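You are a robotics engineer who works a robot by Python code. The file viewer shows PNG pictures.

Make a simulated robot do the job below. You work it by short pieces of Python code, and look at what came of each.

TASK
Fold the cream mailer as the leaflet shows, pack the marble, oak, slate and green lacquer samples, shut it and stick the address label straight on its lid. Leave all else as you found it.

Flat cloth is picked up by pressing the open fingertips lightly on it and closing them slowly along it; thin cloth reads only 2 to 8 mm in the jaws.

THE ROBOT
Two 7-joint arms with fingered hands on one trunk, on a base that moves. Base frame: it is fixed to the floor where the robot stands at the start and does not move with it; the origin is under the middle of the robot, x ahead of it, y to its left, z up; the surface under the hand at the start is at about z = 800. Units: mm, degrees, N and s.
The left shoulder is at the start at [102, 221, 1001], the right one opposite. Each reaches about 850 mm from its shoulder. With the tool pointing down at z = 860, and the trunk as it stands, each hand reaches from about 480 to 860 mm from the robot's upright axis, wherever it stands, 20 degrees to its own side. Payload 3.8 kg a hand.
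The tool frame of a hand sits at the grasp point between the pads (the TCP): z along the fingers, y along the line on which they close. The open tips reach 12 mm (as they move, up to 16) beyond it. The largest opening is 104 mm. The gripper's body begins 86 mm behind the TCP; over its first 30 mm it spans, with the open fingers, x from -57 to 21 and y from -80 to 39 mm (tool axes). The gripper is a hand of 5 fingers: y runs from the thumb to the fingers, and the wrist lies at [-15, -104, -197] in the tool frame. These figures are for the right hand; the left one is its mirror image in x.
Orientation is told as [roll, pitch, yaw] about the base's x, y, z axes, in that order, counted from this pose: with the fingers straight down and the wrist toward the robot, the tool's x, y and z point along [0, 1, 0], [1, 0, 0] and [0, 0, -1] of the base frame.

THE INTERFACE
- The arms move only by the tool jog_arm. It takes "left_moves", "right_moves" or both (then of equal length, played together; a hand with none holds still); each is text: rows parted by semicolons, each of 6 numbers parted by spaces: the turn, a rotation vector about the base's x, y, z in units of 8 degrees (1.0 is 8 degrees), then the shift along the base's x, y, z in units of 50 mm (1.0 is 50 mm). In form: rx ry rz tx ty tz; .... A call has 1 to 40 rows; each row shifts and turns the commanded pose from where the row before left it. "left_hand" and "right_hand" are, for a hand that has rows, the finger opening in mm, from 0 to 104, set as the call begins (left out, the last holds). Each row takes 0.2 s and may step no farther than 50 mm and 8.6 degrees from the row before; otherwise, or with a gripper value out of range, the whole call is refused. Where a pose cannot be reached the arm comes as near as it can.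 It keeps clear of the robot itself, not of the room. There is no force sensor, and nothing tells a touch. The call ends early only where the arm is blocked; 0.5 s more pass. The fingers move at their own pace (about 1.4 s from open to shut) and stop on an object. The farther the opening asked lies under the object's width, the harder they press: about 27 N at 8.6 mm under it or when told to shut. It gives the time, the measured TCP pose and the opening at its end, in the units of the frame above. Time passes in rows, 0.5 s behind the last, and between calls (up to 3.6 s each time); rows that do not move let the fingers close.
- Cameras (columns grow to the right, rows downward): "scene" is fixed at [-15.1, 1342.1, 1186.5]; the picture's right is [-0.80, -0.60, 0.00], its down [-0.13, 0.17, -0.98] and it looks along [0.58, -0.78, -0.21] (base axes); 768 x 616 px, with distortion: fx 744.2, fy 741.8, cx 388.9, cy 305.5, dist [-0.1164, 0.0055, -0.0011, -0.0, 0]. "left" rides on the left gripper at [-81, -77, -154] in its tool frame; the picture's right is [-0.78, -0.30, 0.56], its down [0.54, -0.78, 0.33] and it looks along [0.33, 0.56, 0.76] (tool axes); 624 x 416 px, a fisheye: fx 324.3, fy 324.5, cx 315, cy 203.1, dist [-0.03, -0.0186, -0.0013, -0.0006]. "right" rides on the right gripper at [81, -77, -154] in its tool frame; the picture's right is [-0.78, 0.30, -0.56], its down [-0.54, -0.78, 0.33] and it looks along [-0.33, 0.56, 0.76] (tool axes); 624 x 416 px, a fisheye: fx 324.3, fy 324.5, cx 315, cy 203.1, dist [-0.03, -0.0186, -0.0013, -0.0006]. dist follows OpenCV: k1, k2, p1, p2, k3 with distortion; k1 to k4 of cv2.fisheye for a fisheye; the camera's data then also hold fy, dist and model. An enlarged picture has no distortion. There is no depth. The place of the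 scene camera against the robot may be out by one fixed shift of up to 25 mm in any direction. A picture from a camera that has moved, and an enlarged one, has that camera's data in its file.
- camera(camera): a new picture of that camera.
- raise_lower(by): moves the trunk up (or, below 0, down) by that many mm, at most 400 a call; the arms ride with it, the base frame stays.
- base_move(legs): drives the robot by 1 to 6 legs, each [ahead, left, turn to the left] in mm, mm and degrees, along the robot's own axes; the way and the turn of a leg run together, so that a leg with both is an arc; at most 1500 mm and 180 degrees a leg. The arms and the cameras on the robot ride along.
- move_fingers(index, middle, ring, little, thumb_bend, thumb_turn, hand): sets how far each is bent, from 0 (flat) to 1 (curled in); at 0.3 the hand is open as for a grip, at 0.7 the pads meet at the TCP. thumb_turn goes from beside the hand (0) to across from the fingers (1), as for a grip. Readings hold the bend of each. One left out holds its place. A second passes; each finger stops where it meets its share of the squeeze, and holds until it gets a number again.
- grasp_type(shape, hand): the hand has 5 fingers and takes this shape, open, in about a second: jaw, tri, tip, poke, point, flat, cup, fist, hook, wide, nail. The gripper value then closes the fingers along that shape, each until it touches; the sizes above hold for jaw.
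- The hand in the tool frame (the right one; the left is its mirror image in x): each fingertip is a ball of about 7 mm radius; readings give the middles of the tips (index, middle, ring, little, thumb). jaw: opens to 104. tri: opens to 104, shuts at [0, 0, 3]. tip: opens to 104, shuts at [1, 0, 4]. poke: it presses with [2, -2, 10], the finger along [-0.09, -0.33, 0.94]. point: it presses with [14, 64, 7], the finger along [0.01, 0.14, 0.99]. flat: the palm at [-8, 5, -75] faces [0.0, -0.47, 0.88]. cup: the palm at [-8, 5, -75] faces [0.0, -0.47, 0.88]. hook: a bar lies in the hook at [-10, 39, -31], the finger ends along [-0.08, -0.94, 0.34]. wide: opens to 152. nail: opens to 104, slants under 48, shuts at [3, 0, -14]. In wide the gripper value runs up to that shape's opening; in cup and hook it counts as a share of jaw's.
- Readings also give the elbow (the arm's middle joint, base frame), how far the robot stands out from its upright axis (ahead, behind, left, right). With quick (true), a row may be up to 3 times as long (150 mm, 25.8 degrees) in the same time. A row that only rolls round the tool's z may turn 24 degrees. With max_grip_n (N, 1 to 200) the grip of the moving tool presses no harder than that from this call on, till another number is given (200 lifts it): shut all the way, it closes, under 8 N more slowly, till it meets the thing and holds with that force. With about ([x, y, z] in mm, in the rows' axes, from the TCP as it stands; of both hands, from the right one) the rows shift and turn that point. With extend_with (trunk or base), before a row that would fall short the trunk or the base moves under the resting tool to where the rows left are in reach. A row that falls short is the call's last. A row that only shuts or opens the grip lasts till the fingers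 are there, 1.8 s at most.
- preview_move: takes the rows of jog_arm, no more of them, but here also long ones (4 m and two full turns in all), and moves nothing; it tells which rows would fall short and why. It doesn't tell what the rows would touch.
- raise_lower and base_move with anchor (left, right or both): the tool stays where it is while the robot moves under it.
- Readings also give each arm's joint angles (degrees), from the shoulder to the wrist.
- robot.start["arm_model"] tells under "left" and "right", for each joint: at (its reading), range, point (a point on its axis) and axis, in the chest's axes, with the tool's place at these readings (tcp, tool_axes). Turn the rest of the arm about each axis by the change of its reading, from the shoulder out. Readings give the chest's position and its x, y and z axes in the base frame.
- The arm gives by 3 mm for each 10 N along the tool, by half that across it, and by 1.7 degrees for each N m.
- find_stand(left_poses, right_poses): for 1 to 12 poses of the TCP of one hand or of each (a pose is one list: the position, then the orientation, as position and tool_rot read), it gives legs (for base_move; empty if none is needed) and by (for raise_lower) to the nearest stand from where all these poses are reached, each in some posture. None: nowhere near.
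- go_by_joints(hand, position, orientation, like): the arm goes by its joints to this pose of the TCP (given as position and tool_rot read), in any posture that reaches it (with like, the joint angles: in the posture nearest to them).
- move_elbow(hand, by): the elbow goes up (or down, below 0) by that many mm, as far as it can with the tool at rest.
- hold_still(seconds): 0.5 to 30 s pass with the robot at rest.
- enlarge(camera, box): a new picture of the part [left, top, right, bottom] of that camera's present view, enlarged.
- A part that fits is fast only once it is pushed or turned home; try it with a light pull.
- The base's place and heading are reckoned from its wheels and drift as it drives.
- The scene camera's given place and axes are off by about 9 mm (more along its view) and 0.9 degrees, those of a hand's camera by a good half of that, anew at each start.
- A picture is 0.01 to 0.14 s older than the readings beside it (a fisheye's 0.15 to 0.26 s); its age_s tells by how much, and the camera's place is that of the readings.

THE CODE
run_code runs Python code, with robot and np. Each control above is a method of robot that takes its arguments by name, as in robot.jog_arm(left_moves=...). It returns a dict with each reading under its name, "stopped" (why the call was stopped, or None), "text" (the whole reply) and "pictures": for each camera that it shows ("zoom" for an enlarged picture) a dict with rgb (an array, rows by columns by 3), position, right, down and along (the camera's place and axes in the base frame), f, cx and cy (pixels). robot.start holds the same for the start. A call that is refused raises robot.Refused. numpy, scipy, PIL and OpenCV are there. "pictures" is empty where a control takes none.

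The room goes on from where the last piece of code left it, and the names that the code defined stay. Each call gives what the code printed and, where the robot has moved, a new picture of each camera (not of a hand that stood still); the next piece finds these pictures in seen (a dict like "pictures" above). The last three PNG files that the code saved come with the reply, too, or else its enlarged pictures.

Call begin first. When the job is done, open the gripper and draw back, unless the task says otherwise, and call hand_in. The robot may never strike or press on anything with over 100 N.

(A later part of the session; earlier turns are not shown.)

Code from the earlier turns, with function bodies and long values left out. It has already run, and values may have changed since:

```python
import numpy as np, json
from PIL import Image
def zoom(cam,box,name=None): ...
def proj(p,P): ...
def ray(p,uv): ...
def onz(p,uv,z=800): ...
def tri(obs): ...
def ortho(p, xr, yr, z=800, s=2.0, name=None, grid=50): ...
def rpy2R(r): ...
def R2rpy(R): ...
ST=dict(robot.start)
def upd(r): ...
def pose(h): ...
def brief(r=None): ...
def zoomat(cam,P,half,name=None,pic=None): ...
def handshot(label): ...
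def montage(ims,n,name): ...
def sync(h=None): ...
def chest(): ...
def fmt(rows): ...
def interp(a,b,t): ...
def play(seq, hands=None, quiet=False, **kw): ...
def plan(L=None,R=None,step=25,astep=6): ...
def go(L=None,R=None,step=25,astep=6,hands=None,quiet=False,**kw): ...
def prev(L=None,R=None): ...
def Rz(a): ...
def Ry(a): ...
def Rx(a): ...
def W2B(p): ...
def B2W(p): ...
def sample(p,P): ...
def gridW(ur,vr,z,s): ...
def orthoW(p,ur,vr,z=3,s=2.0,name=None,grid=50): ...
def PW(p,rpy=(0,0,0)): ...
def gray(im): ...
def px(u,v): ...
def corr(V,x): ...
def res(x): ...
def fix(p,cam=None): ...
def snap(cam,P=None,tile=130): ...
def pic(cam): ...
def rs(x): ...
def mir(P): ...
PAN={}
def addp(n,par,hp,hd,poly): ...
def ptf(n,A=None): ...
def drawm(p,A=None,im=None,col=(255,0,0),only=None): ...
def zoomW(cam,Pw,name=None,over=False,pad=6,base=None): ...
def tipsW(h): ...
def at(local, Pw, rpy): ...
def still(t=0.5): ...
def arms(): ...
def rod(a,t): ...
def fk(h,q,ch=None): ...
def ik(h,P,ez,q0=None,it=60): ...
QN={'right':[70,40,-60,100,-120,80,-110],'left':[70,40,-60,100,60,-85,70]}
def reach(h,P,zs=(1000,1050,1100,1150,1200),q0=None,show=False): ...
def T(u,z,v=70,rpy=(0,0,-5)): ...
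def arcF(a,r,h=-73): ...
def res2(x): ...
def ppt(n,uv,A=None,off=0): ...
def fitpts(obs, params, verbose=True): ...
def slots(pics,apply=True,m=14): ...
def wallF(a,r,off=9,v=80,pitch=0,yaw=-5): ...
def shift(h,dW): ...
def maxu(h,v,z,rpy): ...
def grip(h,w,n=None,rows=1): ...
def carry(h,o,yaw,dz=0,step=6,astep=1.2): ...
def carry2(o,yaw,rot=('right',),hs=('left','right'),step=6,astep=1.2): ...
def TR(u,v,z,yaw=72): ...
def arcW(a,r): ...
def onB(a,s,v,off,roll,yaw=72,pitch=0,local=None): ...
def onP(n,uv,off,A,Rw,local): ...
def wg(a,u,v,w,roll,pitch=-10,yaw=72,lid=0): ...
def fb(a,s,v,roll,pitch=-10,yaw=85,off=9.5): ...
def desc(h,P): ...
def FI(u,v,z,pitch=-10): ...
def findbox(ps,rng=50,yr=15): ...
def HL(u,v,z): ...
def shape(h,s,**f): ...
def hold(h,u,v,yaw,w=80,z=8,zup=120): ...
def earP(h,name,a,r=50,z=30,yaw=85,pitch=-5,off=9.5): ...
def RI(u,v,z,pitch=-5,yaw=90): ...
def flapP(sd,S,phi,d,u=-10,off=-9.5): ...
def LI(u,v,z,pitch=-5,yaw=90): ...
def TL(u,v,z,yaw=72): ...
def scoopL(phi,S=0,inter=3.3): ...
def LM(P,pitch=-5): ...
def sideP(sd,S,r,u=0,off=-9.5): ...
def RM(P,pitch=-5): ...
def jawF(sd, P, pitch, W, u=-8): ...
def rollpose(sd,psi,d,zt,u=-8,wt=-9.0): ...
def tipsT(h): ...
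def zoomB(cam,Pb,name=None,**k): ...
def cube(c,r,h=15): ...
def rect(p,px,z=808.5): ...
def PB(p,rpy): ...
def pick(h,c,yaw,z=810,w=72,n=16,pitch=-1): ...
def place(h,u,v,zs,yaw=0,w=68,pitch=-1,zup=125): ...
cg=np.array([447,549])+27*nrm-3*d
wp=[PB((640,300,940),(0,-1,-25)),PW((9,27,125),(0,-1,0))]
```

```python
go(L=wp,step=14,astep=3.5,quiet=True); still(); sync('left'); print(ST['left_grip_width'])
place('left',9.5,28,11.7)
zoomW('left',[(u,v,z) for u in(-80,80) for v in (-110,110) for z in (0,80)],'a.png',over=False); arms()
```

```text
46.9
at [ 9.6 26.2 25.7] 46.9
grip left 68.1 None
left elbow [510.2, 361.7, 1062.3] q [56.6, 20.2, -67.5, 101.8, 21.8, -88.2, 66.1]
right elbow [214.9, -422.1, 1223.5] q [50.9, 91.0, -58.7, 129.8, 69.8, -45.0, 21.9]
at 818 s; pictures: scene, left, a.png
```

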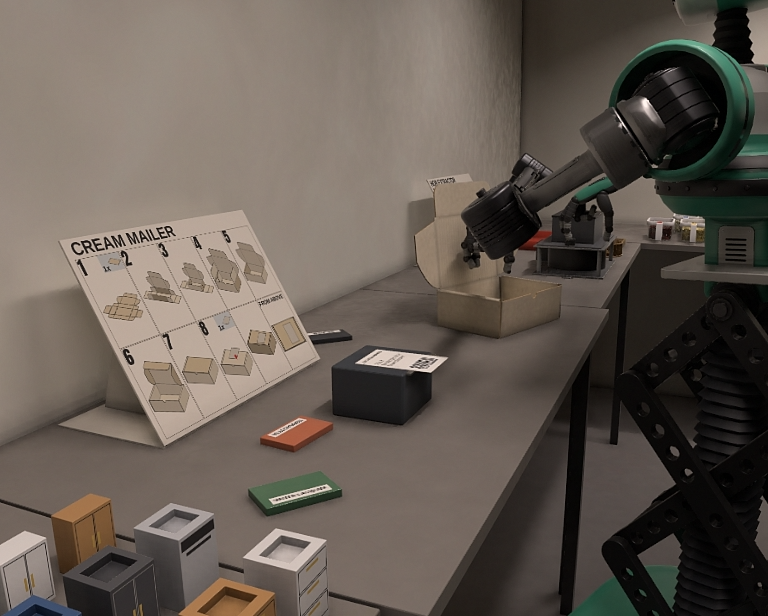

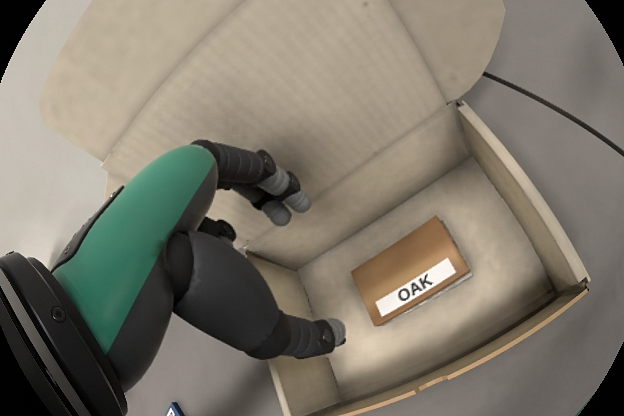

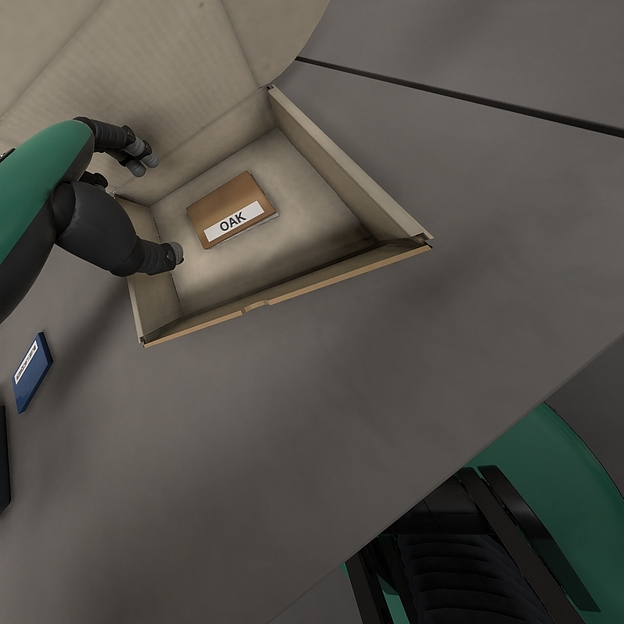

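```python
sync('left')
wp=[PW((-10,120,150),(0,0,-5)),PB((740,280,950),(0,0,-25)),PB((790,320,940),(0,0,-30))]
go(L=wp,step=20,astep=5,quiet=True,hands={'left':72}); still(); arms()
zs1=zoomB('left',cube((915,315),60),'a.png')
pl=snap('left'); ps=snap('scene')
Image.fromarray(pl['rgb']).save('b.png')
zlf=zoomB('scene',[(790,430,800),(950,470,1060),(780,800,800),(860,800,1060)],'c.png')
```

```text
left elbow [418.5, 549.7, 1142.1] q [51.6, 64.3, -52.0, 98.5, 69.7, -54.3, 5.5]
right elbow [212.8, -423.3, 1222.3] q [51.0, 91.0, -58.6, 129.8, 69.9, -45.0, 21.9]
at 823 s; pictures: scene, left, a.png, b.png, c.png
```

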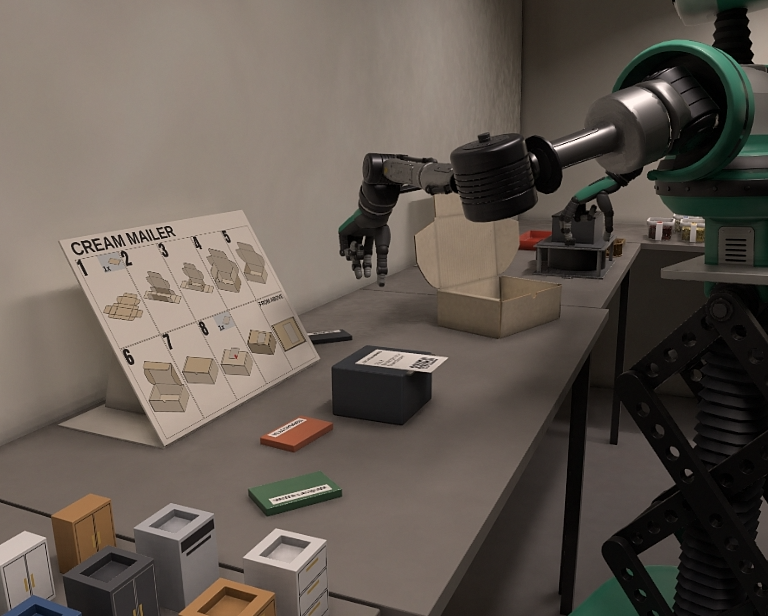

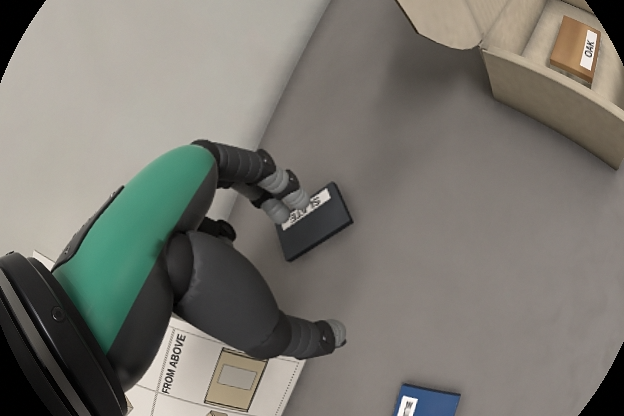

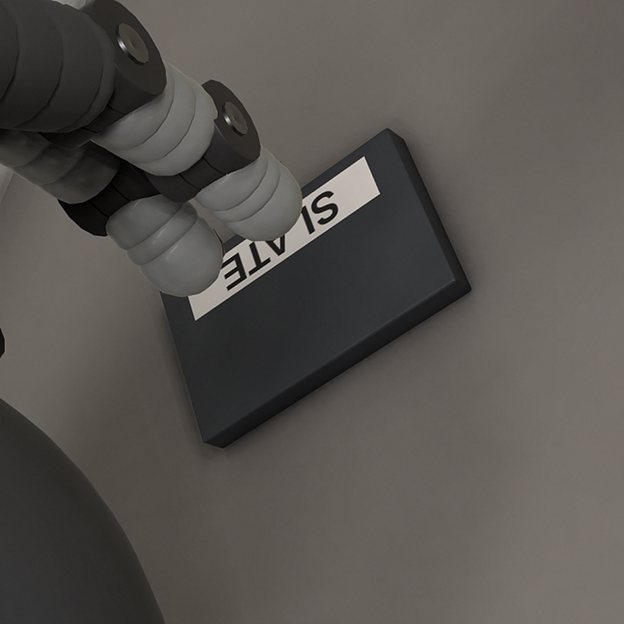

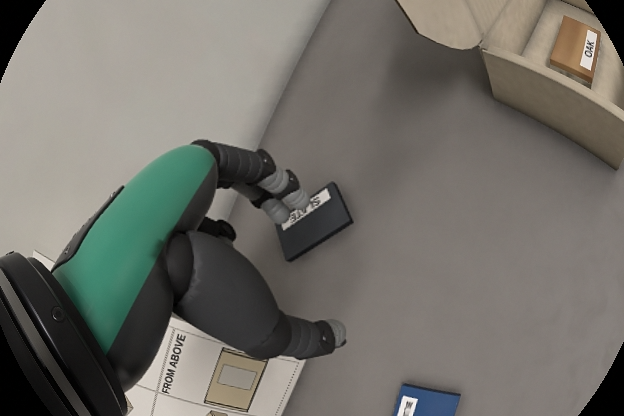

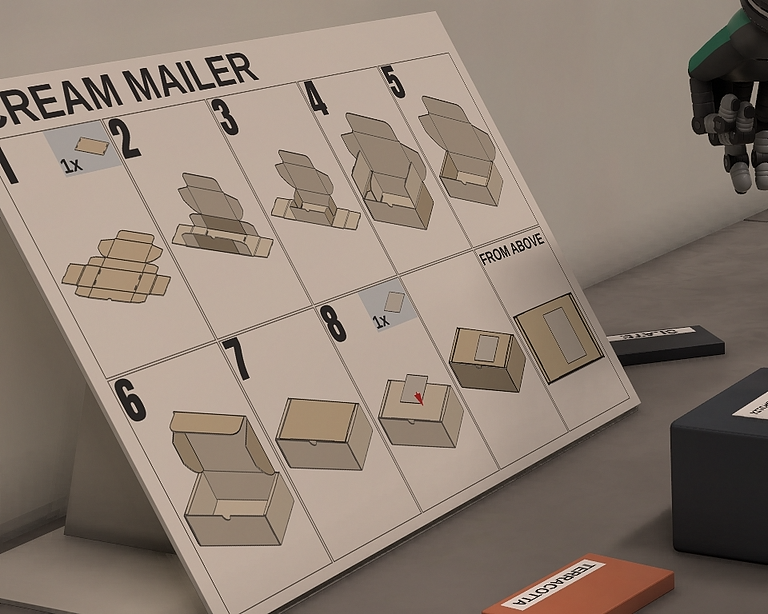

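```python
A=onz(zs1,(387,128),808.5); Bq=onz(zs1,(455,277),808.5); Cq=onz(zs1,(203,440),808.5)
print(A,Bq,Cq,np.linalg.norm(A-Bq),np.linalg.norm(Cq-Bq),(A+Cq)/2, np.degrees(np.arctan2(*(A-Bq)[1::-1])),np.degrees(np.arctan2(*(Cq-Bq)[1::-1]))-90)
TR,r=tri([(pl,(34,250)),(zlf,(435,11))]); print('leaflet top right',TR,r)
BR=onz(zlf,(640,405),803); print('foot right',BR)
csl=(A+Cq)/2
for z in (811,880):
  for ez in (1060,1100,1150):
    q,e,mm,pts_=ik('left',PB((csl[0],csl[1],z),(0,-1,-31)),ez,QN['left'])
    el,wr=pts_[3],pts_[5]; seg=[el+(wr-el)*t for t in np.linspace(0,1,20)]+[wr+(np.r_[csl[:2],z]-wr)*t for t in np.linspace(0,1,10)]
    edge=[BR+(TR-BR)*t for t in np.linspace(0,1,30)]
    print(z,ez,round(e,1),np.round(el),np.round(wr),'min dist',round(min(np.linalg.norm(a-b) for a in seg for b in edge)))
```

```text
[914.11706812 261.37147568 808.5       ] [867.56878678 287.76586943 808.5       ] [911.94976455 365.47311601 808.5       ] 53.51080747587675 89.4879173864416 [913.03341633 313.42229585 808.5       ] -29.554650776776057 -29.732004824435656
leaflet top right [ 969.63778161  466.86595766 1065.14126229] [1.0, 1.0]
foot right [825.60518305 430.707069   803.        ]
811 1060 0.2 [ 503.  377. 1061.] [ 828.  382. 1006.] min dist 96
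811 1100 0.0 [ 514.  414. 1100.] [ 828.  382. 1006.] min dist 96
811 1150 0.3 [ 533.  415. 1149.] [ 828.  382. 1007.] min dist 96
880 1060 0.1 [ 499.  389. 1060.] [ 828.  382. 1075.] min dist 112
880 1100 0.0 [ 504.  435. 1100.] [ 828.  382. 1075.] min dist 112
880 1150 0.0 [ 515.  452. 1150.] [ 828.  382. 1075.] min dist 112
at 823 s; pictures: none, as the robot has not moved
```

```python
sync('left')
wp=[PB((880,305,900),(0,-1,-29.6)),PB((csl[0]+2,csl[1]-1,850),(0,-1,-29.6))]
print(prev(L=wp+[PB((csl[0]+2,csl[1]-1,810),(0,-1,-29.6))])[:60])
go(L=wp,step=14,astep=4,quiet=True); still()
pick('left',csl[:2]+np.array([2,-1]),-29.6)
print(ST['left_fingertips'])
zoomB('scene',cube((915,315),80,120),'b.png');
```

```text
PREV 5 every row is in reach
left fingertips at the last pose, as now bent (base frame): [[949.0, 283.0, 806.0], [958.0, 299.0, 806.0], [921.0, 338.0, 864.0], [926.0, 348.0, 871.0], [879.0, 334.0, 806.0]]
every row is in reach
left fingertips at the last pose, as n
down [915.1 311.7 812.3]
grip left 47.1 None
tips [[935.4, 289.5, 809.6], [944.2, 305.8, 809.2], [883.1, 329.8, 809.3]]
w 47.1 [914.4 312.9 830.3]
[[-9.5, 29.4, 3.6], [9.0, 29.0, 4.0], [26.0, -5.5, -65.5], [36.3, -5.8, -69.8], [-0.2, -35.2, 2.8]]
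at 835 s; pictures: scene, left, b.png
```

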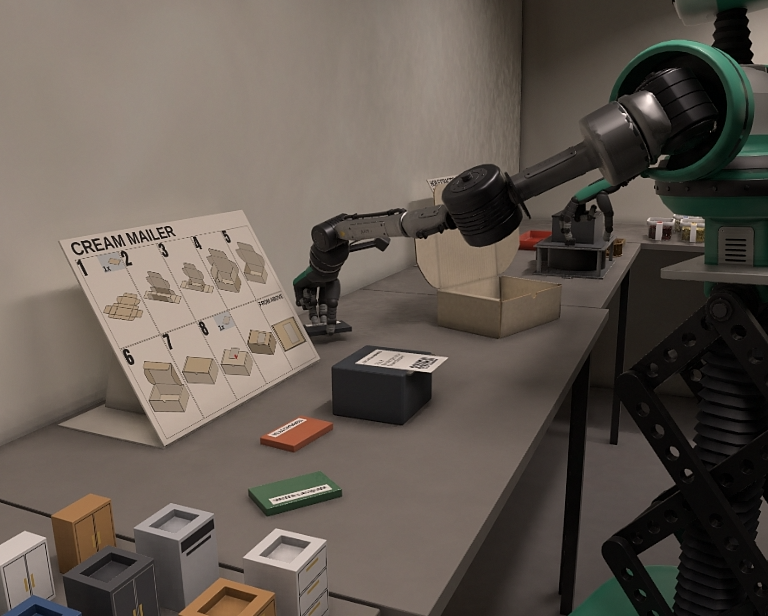

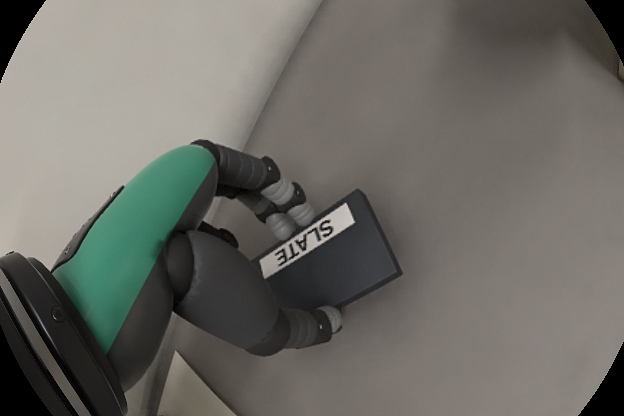

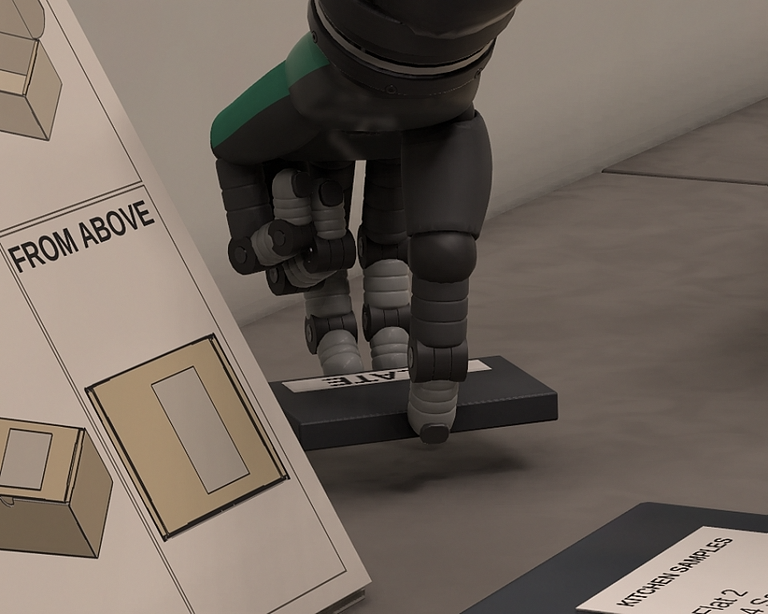

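```python
sync('left')
wp=[PB((900,310,880),(0,-1,-29.6)),PB((720,290,935),(0,-1,-20)),PW((-5,130,130),(0,-1,0)),PW((9,1,125),(0,-1,0))]
go(L=wp,step=14,astep=3.5,quiet=True); still(); sync('left'); print(ST['left_grip_width'])
place('left',9.0,1,21.0)
zoomW('left',[(u,v,z) for u in(-40,50) for v in (-60,60) for z in (0,40)],'a.png',over=False); arms()
```

```text
46.0
at [ 8.3  0.9 35.1] 46.1
grip left 67.5 None
left elbow [510.2, 334.2, 1058.9] q [56.4, 15.5, -68.1, 98.9, 19.6, -89.1, 66.4]
right elbow [212.3, -421.7, 1225.5] q [50.9, 91.0, -58.7, 129.8, 69.8, -45.0, 21.9]
at 853 s; pictures: scene, left, a.png
```

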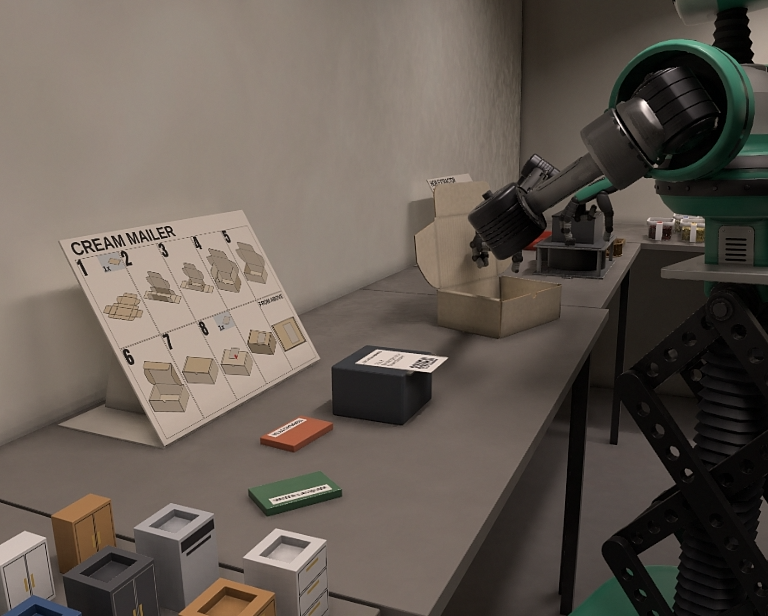

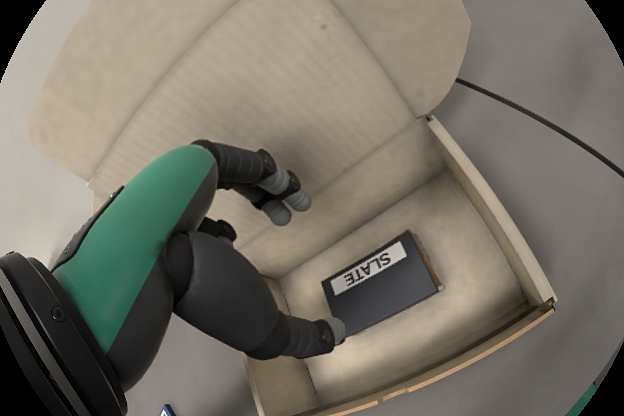

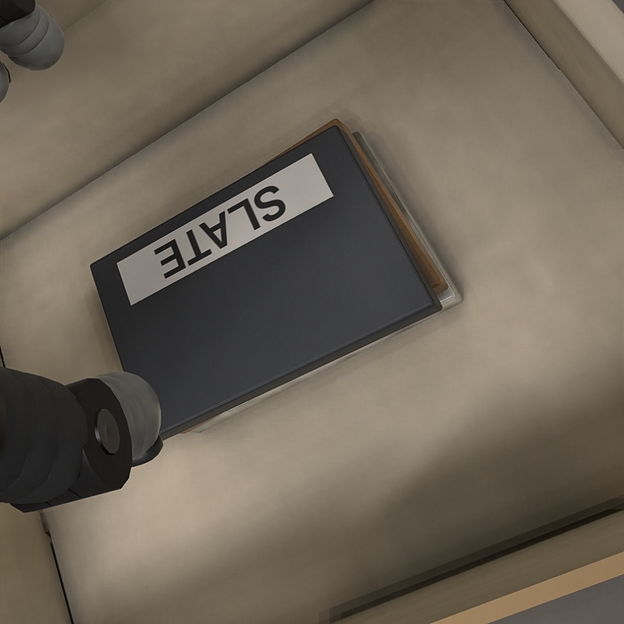

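```python
sync('left')
wp=[PW((-10,130,150),(0,0,0)),PB((640,450,965),(0,0,-15)),PB((540,700,965),(0,0,-15)),PB((506,800,930),(0,-1,-22.5))]
print(prev(L=wp+[PB((508,832,810),(0,-1,-22.5))])[:700])
```

```text
PREV 19 left hand would fall short: row 19 (row 19: the arm is stretched; short by 19.0 mm and 0.0 degrees; the last pose is in reach with the trunk moved by -50.0 mm; with extend_with the robot looks for a place from which the rows are in reach)
left fingertips at the last pose, as now bent (base frame): [[542.0, 808.0, 806.0], [549.0, 824.0, 806.0], [510.0, 858.0, 865.0], [514.0, 870.0, 871.0], [469.0, 848.0, 806.0]]
left hand would fall short: row 19 (row 19: the arm is stretched; short by 19.0 mm and 0.0 degrees; the last pose is in reach with the trunk moved by -50.0 mm; with extend_with the robot looks for a place from which the rows are in reach)
left fingertips at the last pose, as now bent (base frame): [[542.0, 808.0, 806.0], [549.0, 824.0, 806.0], [510.0, 858.0, 865.0], [514.0, 870.0, 871.0], [469.0, 848.0, 806.0]]
at 853 s; pictures: scene
```

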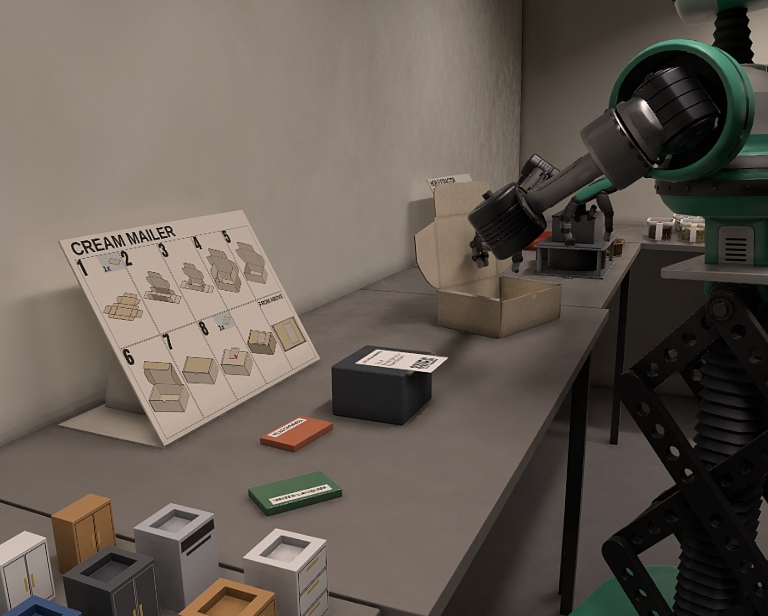

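```python
d=np.array([np.cos(np.radians(-22.5)),np.sin(np.radians(-22.5))]); nrm=np.array([-d[1],d[0]])
cg=np.array([506,833])-22*nrm+2*d; print(cg)
wp=[PW((-10,130,150),(0,0,0)),PB((640,450,965),(0,0,-15)),PB((540,700,965),(0,0,-15)),PB((cg[0],cg[1]-15,900),(5,-1,-22.5))]
print(prev(L=wp+[PB((cg[0],cg[1],808),(5,-1,-22.5))])[:300])
go(L=wp,step=22,astep=5,quiet=True,hands={'left':72}); still(); arms()
zg1=zoomB('left',cube((506,833),70),'a.png')
```

```text
[499.42872355 811.90928342]
PREV 19 every row is in reach
left fingertips at the last pose, as now bent (base frame): [[534.0, 788.0, 804.0], [540.0, 804.0, 805.0], [500.0, 834.0, 865.0], [503.0, 845.0, 872.0], [461.0, 828.0, 804.0]]
every row is in reach
left fingertips at the last pose, as now bent (base frame): [[534.0, 788.0, 804.0], [540.0, 804.0, 805.0], [500.0, 834.0, 865.0], [503.0, 845.0, 872.0], [461.0, 828.0, 804.0]]
left elbow [205.1, 599.3, 1217.8] q [95.1, 113.8, -116.7, 63.5, 143.0, -55.2, -90.8]
right elbow [212.4, -421.8, 1230.5] q [50.3, 90.4, -59.3, 129.2, 68.7, -44.4, 22.2]
at 862 s; pictures: scene, left, a.png
```

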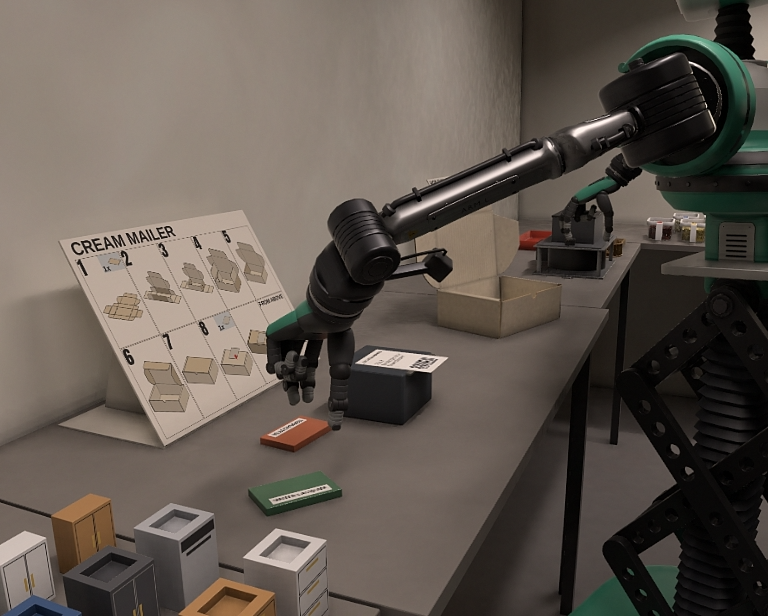

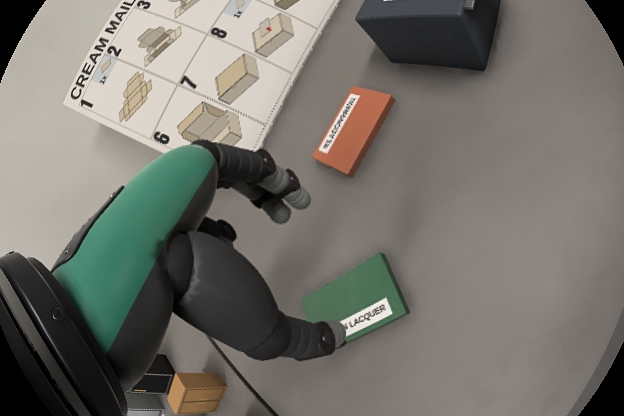

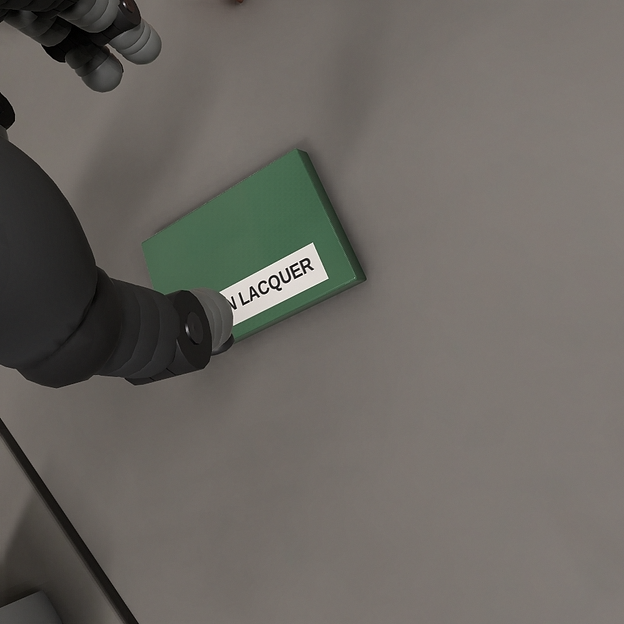

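```python
A=onz(zg1,(297,149),808.5); Bq=onz(zg1,(356,280),808.5); Cq=onz(zg1,(142,243),808.5)
cgr=(Bq+Cq)/2; print(cgr,np.linalg.norm(A-Bq),np.linalg.norm(A-Cq),np.degrees(np.arctan2(*(Cq-A)[1::-1]))-90)
cg=cgr[:2]-22*nrm+2*d
def pick(h,c,yaw,z=810,w=72,n=16,pitch=-1,roll=0):
    key=h[0].upper(); still(); sync(h)
    go(**{key:[PB((c[0],c[1],826),(roll,pitch,yaw))]},step=8,quiet=True,hands={h:w}); still(); sync(h)
    go(**{key:[PB((c[0],c[1],z),(roll,pitch,yaw))]},step=4,quiet=True); still()
    print('down',np.round(pose(h)[0],1))
    grip(h,30,n=n,rows=5); still()
    print('tips',np.round(np.array(ST[h+'_fingertips'])@pose(h)[1].T+pose(h)[0],1)[[0,1,4]].tolist())
    go(**{key:[PB((c[0],c[1],830),(roll,pitch,yaw))]},step=4,quiet=True); still(); print('w',ST[h+'_grip_width'],np.round(pose(h)[0],1))
pick('left',cg,-22.5,roll=5,z=809.5)
print(ST['left_fingertips'])
zoomB('scene',cube((506,833),80,100),'b.png');
```

```text
[503.81631668 834.3641336  808.5       ] 54.382748198225215 89.27023756032456 -22.925464782200933
down [498.6 814.8 812. ]
grip left 46.5 None
tips [[519.5, 796.3, 808.0], [526.5, 811.7, 808.9], [464.0, 830.9, 809.3]]
w 45.8 [498.1 814.9 829.8]
[[-9.3, 26.5, 4.2], [7.6, 27.1, 4.9], [24.7, -5.0, -65.0], [36.6, -4.5, -69.7], [1.8, -38.0, 2.6]]
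at 872 s; pictures: scene, left, b.png
```

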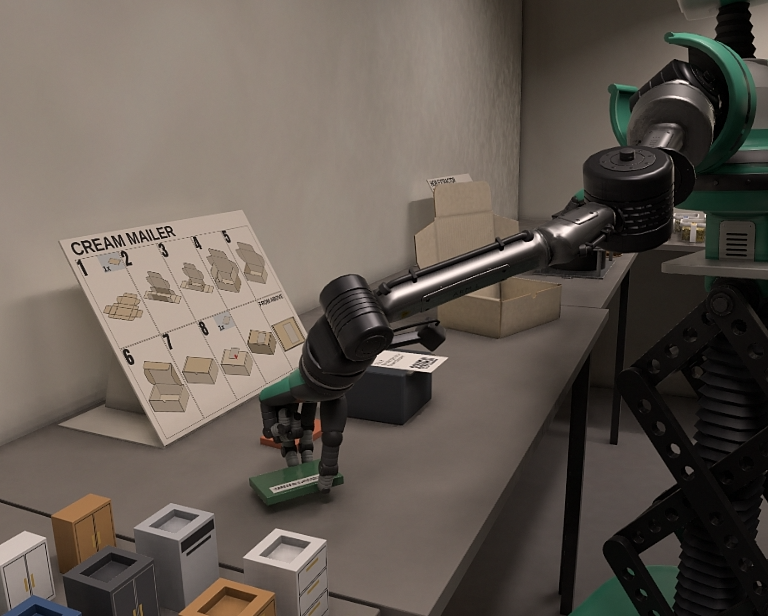

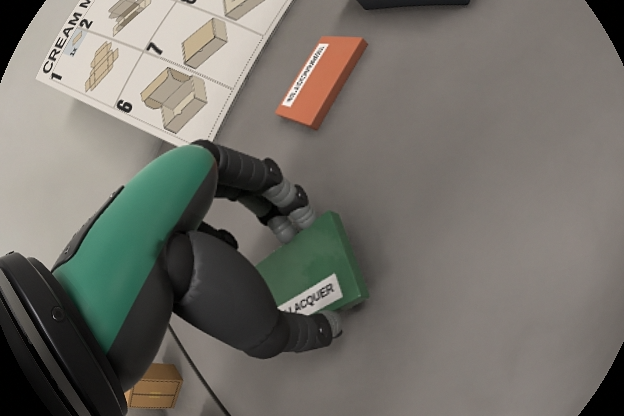

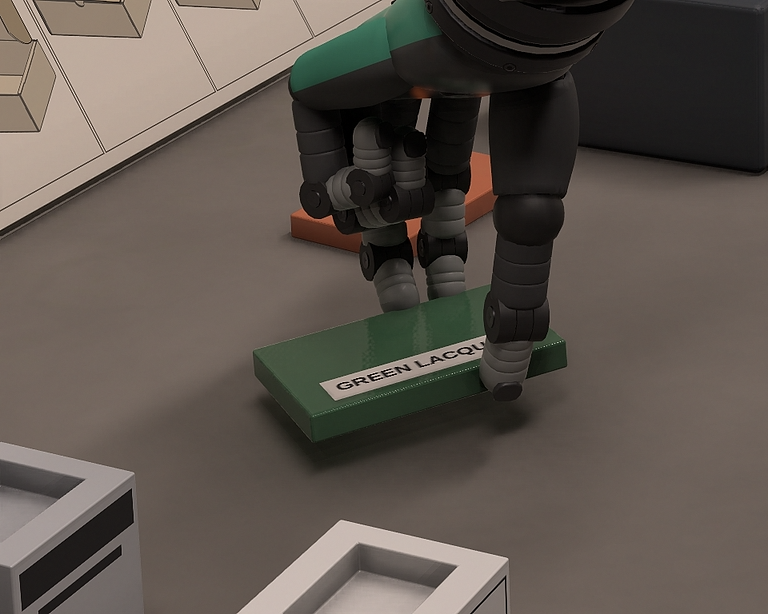

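```python
z1=zoomB('scene',cube((506,833),60,50),'a.png'); z2=zoomB('left',cube((500,820),50,30),'b.png')
still(2); print(ST['left_grip_width'])
z3=zoomB('scene',cube((506,833),60,50),'c.png')
```

```text
45.8
at 874 s; pictures: scene, a.png, b.png, c.png
```

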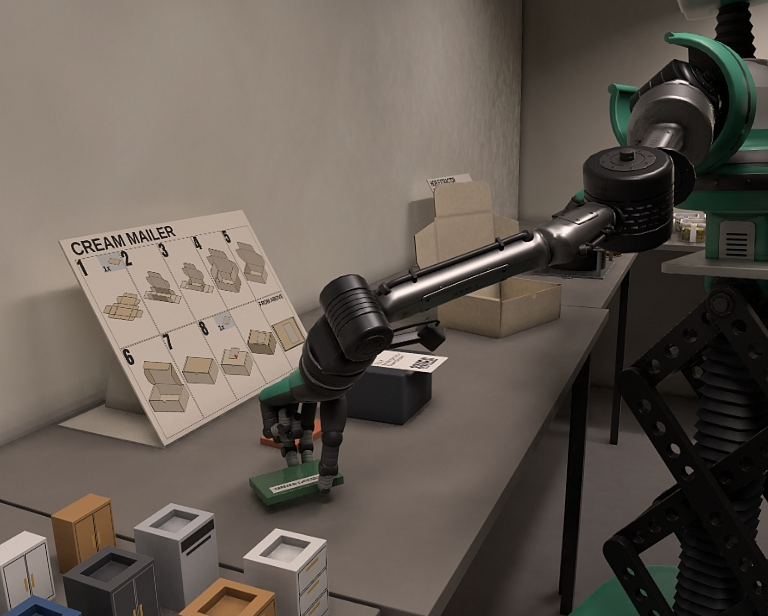

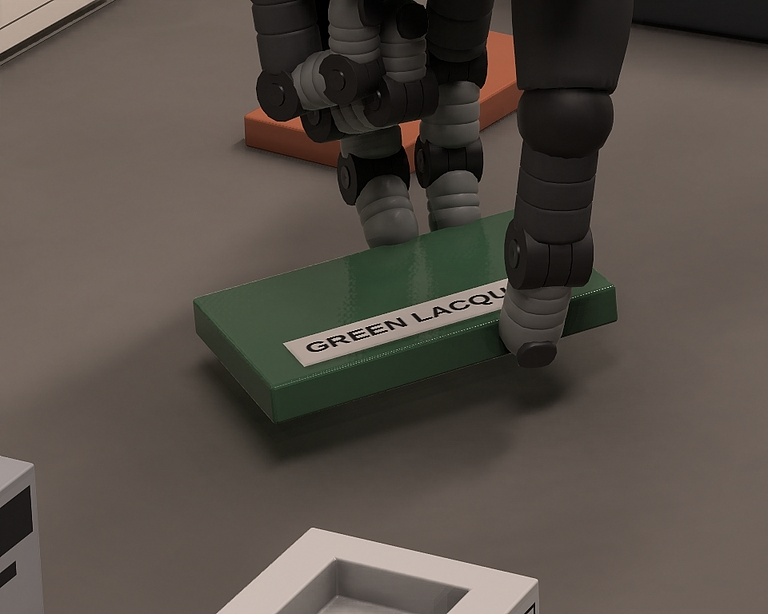

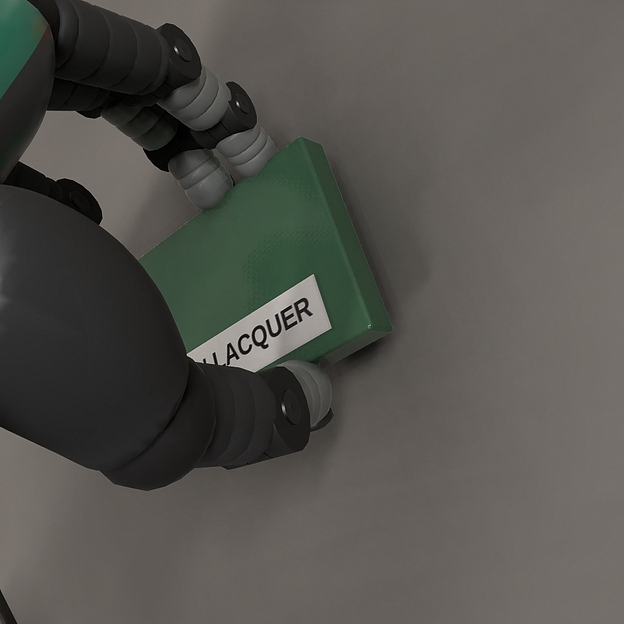

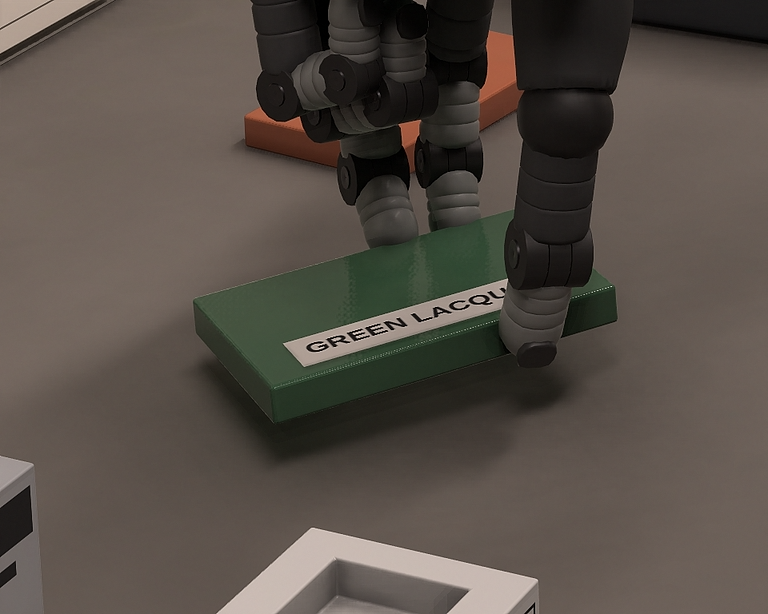

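```python
sync('left')
wp=[PB((500,800,880),(5,-1,-22.5)),PB((520,720,935),(5,-1,-22.5))]
go(L=wp,step=9,astep=3,quiet=True); still(); print(ST['left_grip_width'])
wp=[PB((620,450,940),(5,-1,-22)),PW((-10,130,135),(5,-1,-5)),PW((11,-20,125),(5,-1,0))]
go(L=wp,step=13,astep=3,quiet=True); still(); sync('left'); print(ST['left_grip_width'],ST['left_fingertips'])
go(L=PW((11,-20,70),(5,-1,0)),step=10,quiet=True); still()
z1=zoomW('left',[(u,v,z) for u in(-40,50) for v in (-60,60) for z in (20,70)],'a.png',over=False)
z2=zoomW('right',[(u,v,z) for u in(-40,50) for v in (-60,60) for z in (20,70)],'b.png',over=False); arms()
```

```text
45.8
45.7 [[-9.3, 26.5, 4.2], [8.7, 25.8, 3.5], [24.7, -5.0, -65.0], [36.6, -4.5, -69.7], [1.5, -37.2, 2.7]]
left elbow [559.4, 292.9, 1188.9] q [88.3, 7.7, -110.4, 87.5, 44.6, -71.6, 93.1]
right elbow [213.9, -421.1, 1224.0] q [51.6, 91.0, -59.3, 129.8, 69.8, -45.0, 21.9]
at 894 s; pictures: scene, left, a.png, b.png
```

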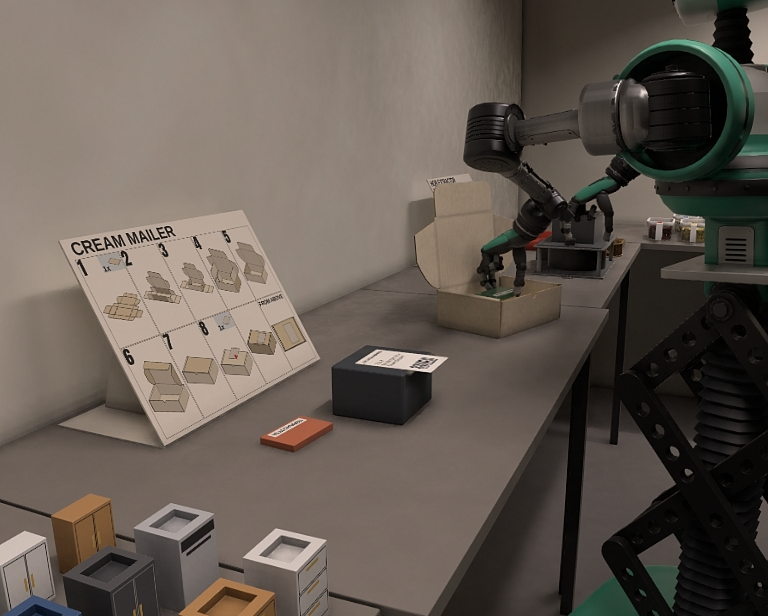

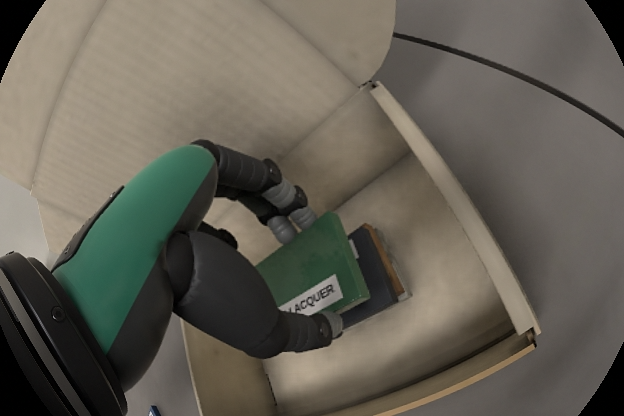

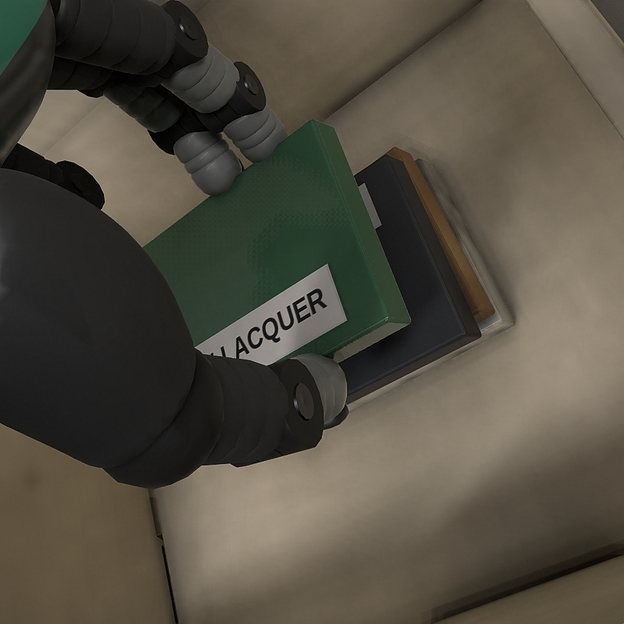

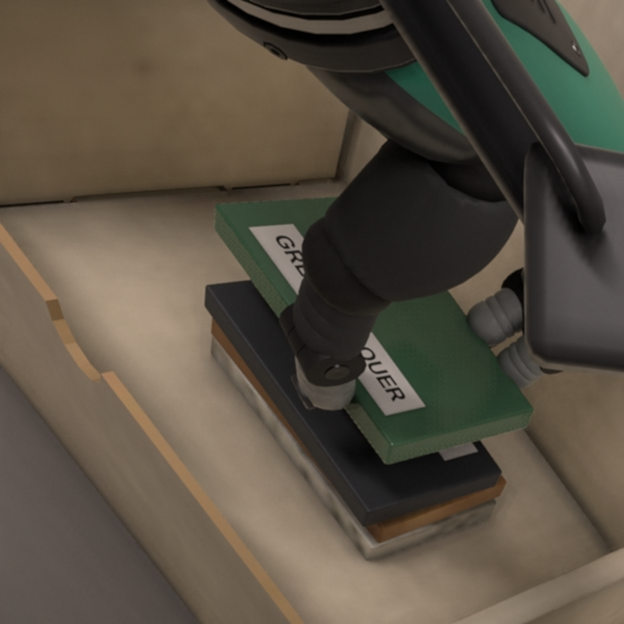

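```python
go(L=PW((11,-20,52),(7,-1,0)),step=6,quiet=True); still(); sync('left')
go(L=PW((11,-20,43),(7,-1,0)),step=3,quiet=True); still(); print(np.round(B2W(pose('left')[0]),1))
grip('left',68,rows=4); still()
go(L=[PW((9,-18,125),(5,-1,0)),PW((-30,100,170),(0,0,-20))],step=12,quiet=True); still()
z1=zoomW('left',[(u,v,z) for u in(-40,50) for v in (-60,60) for z in (0,50)],'a.png',over=False)
z2=zoomW('right',[(u,v,z) for u in(-40,50) for v in (-60,60) for z in (0,50)],'b.png',over=False); arms()
```

```text
[ 10.8 -22.3  45.3]
grip left 69.0 None
left elbow [515.5, 469.3, 1250.5] q [101.9, 44.5, -108.3, 120.1, 53.6, -57.8, 67.9]
right elbow [213.3, -421.0, 1221.6] q [51.6, 91.0, -59.3, 129.8, 69.9, -45.1, 21.9]
at 904 s; pictures: scene, left, a.png, b.png
```

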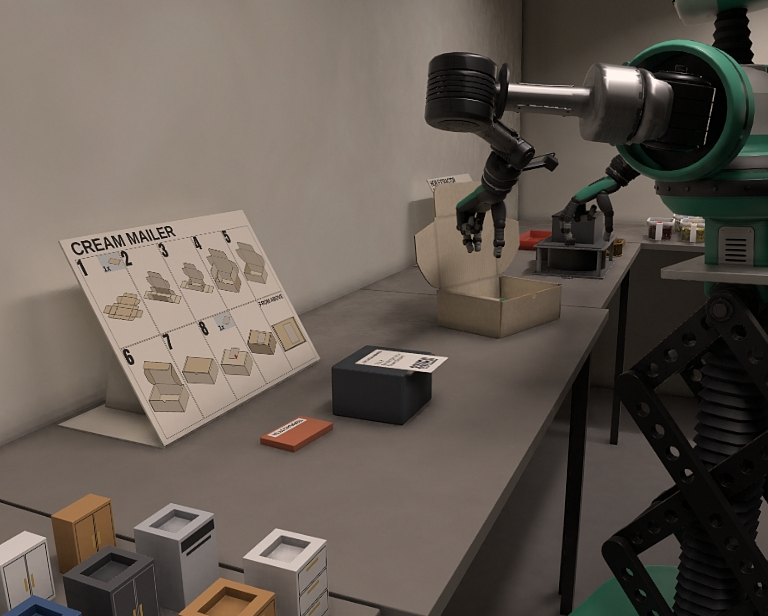

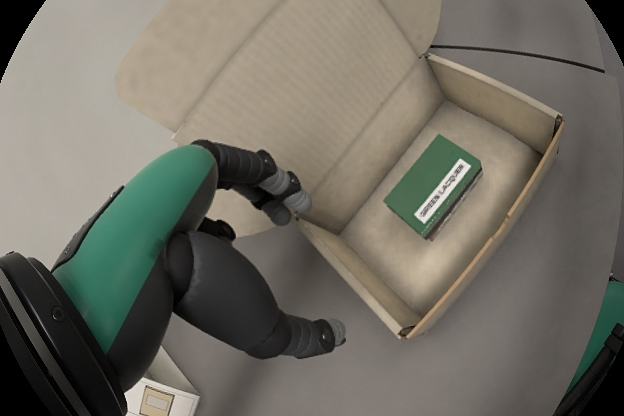

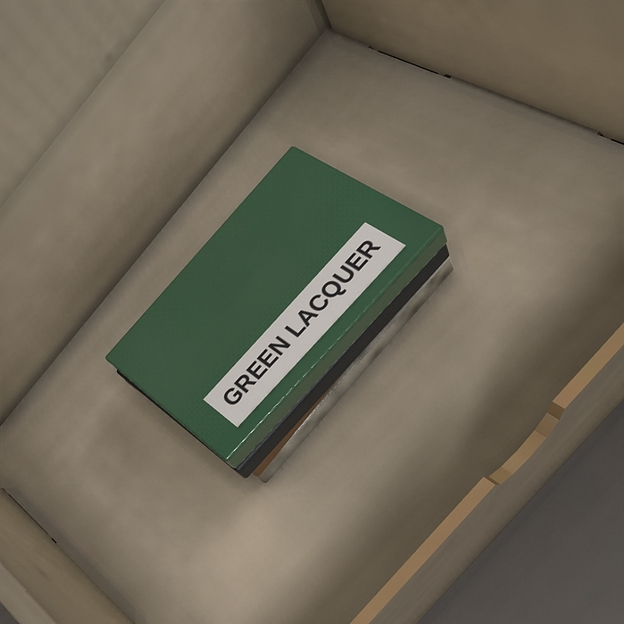

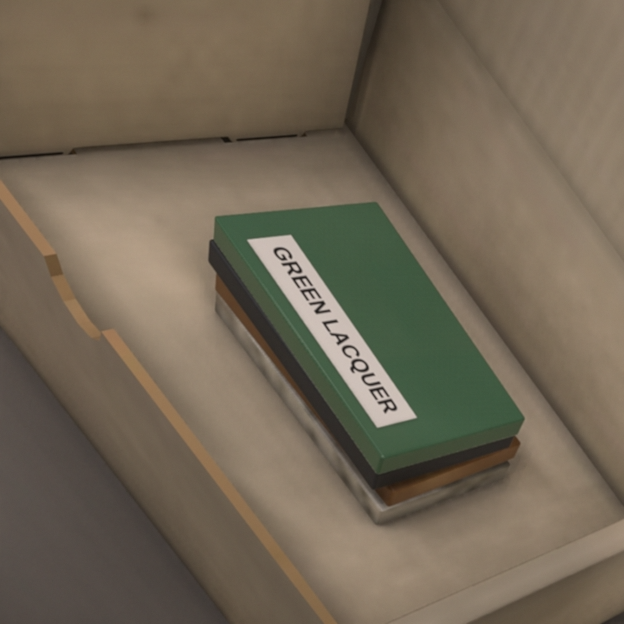

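```python
sync('left')
go(L=[PW((-80,260,190),(0,0,-40))],step=20,quiet=True); still()
zs=zoomW('scene',[(u,v,z) for u in(-90,120) for v in (-170,170) for z in (0,300)],'a.png',over=True)
zl=zoomB('scene',[(790,560,830),(860,560,930),(760,800,830),(820,800,930)],'b.png')
zr=zoomW('right',[(u,v,z) for u in(60,120) for v in (-170,170) for z in (70,300)],'c.png',over=True)
for k in ('B','lid','tuck','wL','wR'): print(k,PAN[k]['hp'],PAN[k]['hd'],PAN[k]['poly'][:,:2].tolist())
```

```text
B [77.   0.   1.5] [ 0. -1.  0.] [[77.0, 111.0], [152.0, 111.0], [152.0, -111.0], [77.0, -111.0]]
lid [152.    0.    1.5] [ 0. -1.  0.] [[152.0, 103.0], [301.5, 103.0], [301.5, -103.0], [152.0, -103.0]]
tuck [301.5   0.    1.5] [ 0. -1.  0.] [[301.5, 98.0], [352.0, 98.0], [366.0, 91.0], [372.0, 78.0], [372.0, -78.0], [366.0, -91.0], [352.0, -98.0], [301.5, -98.0]]
wL [  0.  103.    1.5] [1. 0. 0.] [[155.0, 103.0], [158.0, 115.0], [170.0, 135.0], [190.0, 152.0], [218.0, 168.0], [272.0, 168.0], [296.0, 103.0]]
wR [   0.  -103.     1.5] [-1.  0.  0.] [[155.0, -103.0], [158.0, -115.0], [170.0, -135.0], [190.0, -152.0], [218.0, -168.0], [272.0, -168.0], [296.0, -103.0]]
at 907 s; pictures: scene, left, a.png, b.png, c.png
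```

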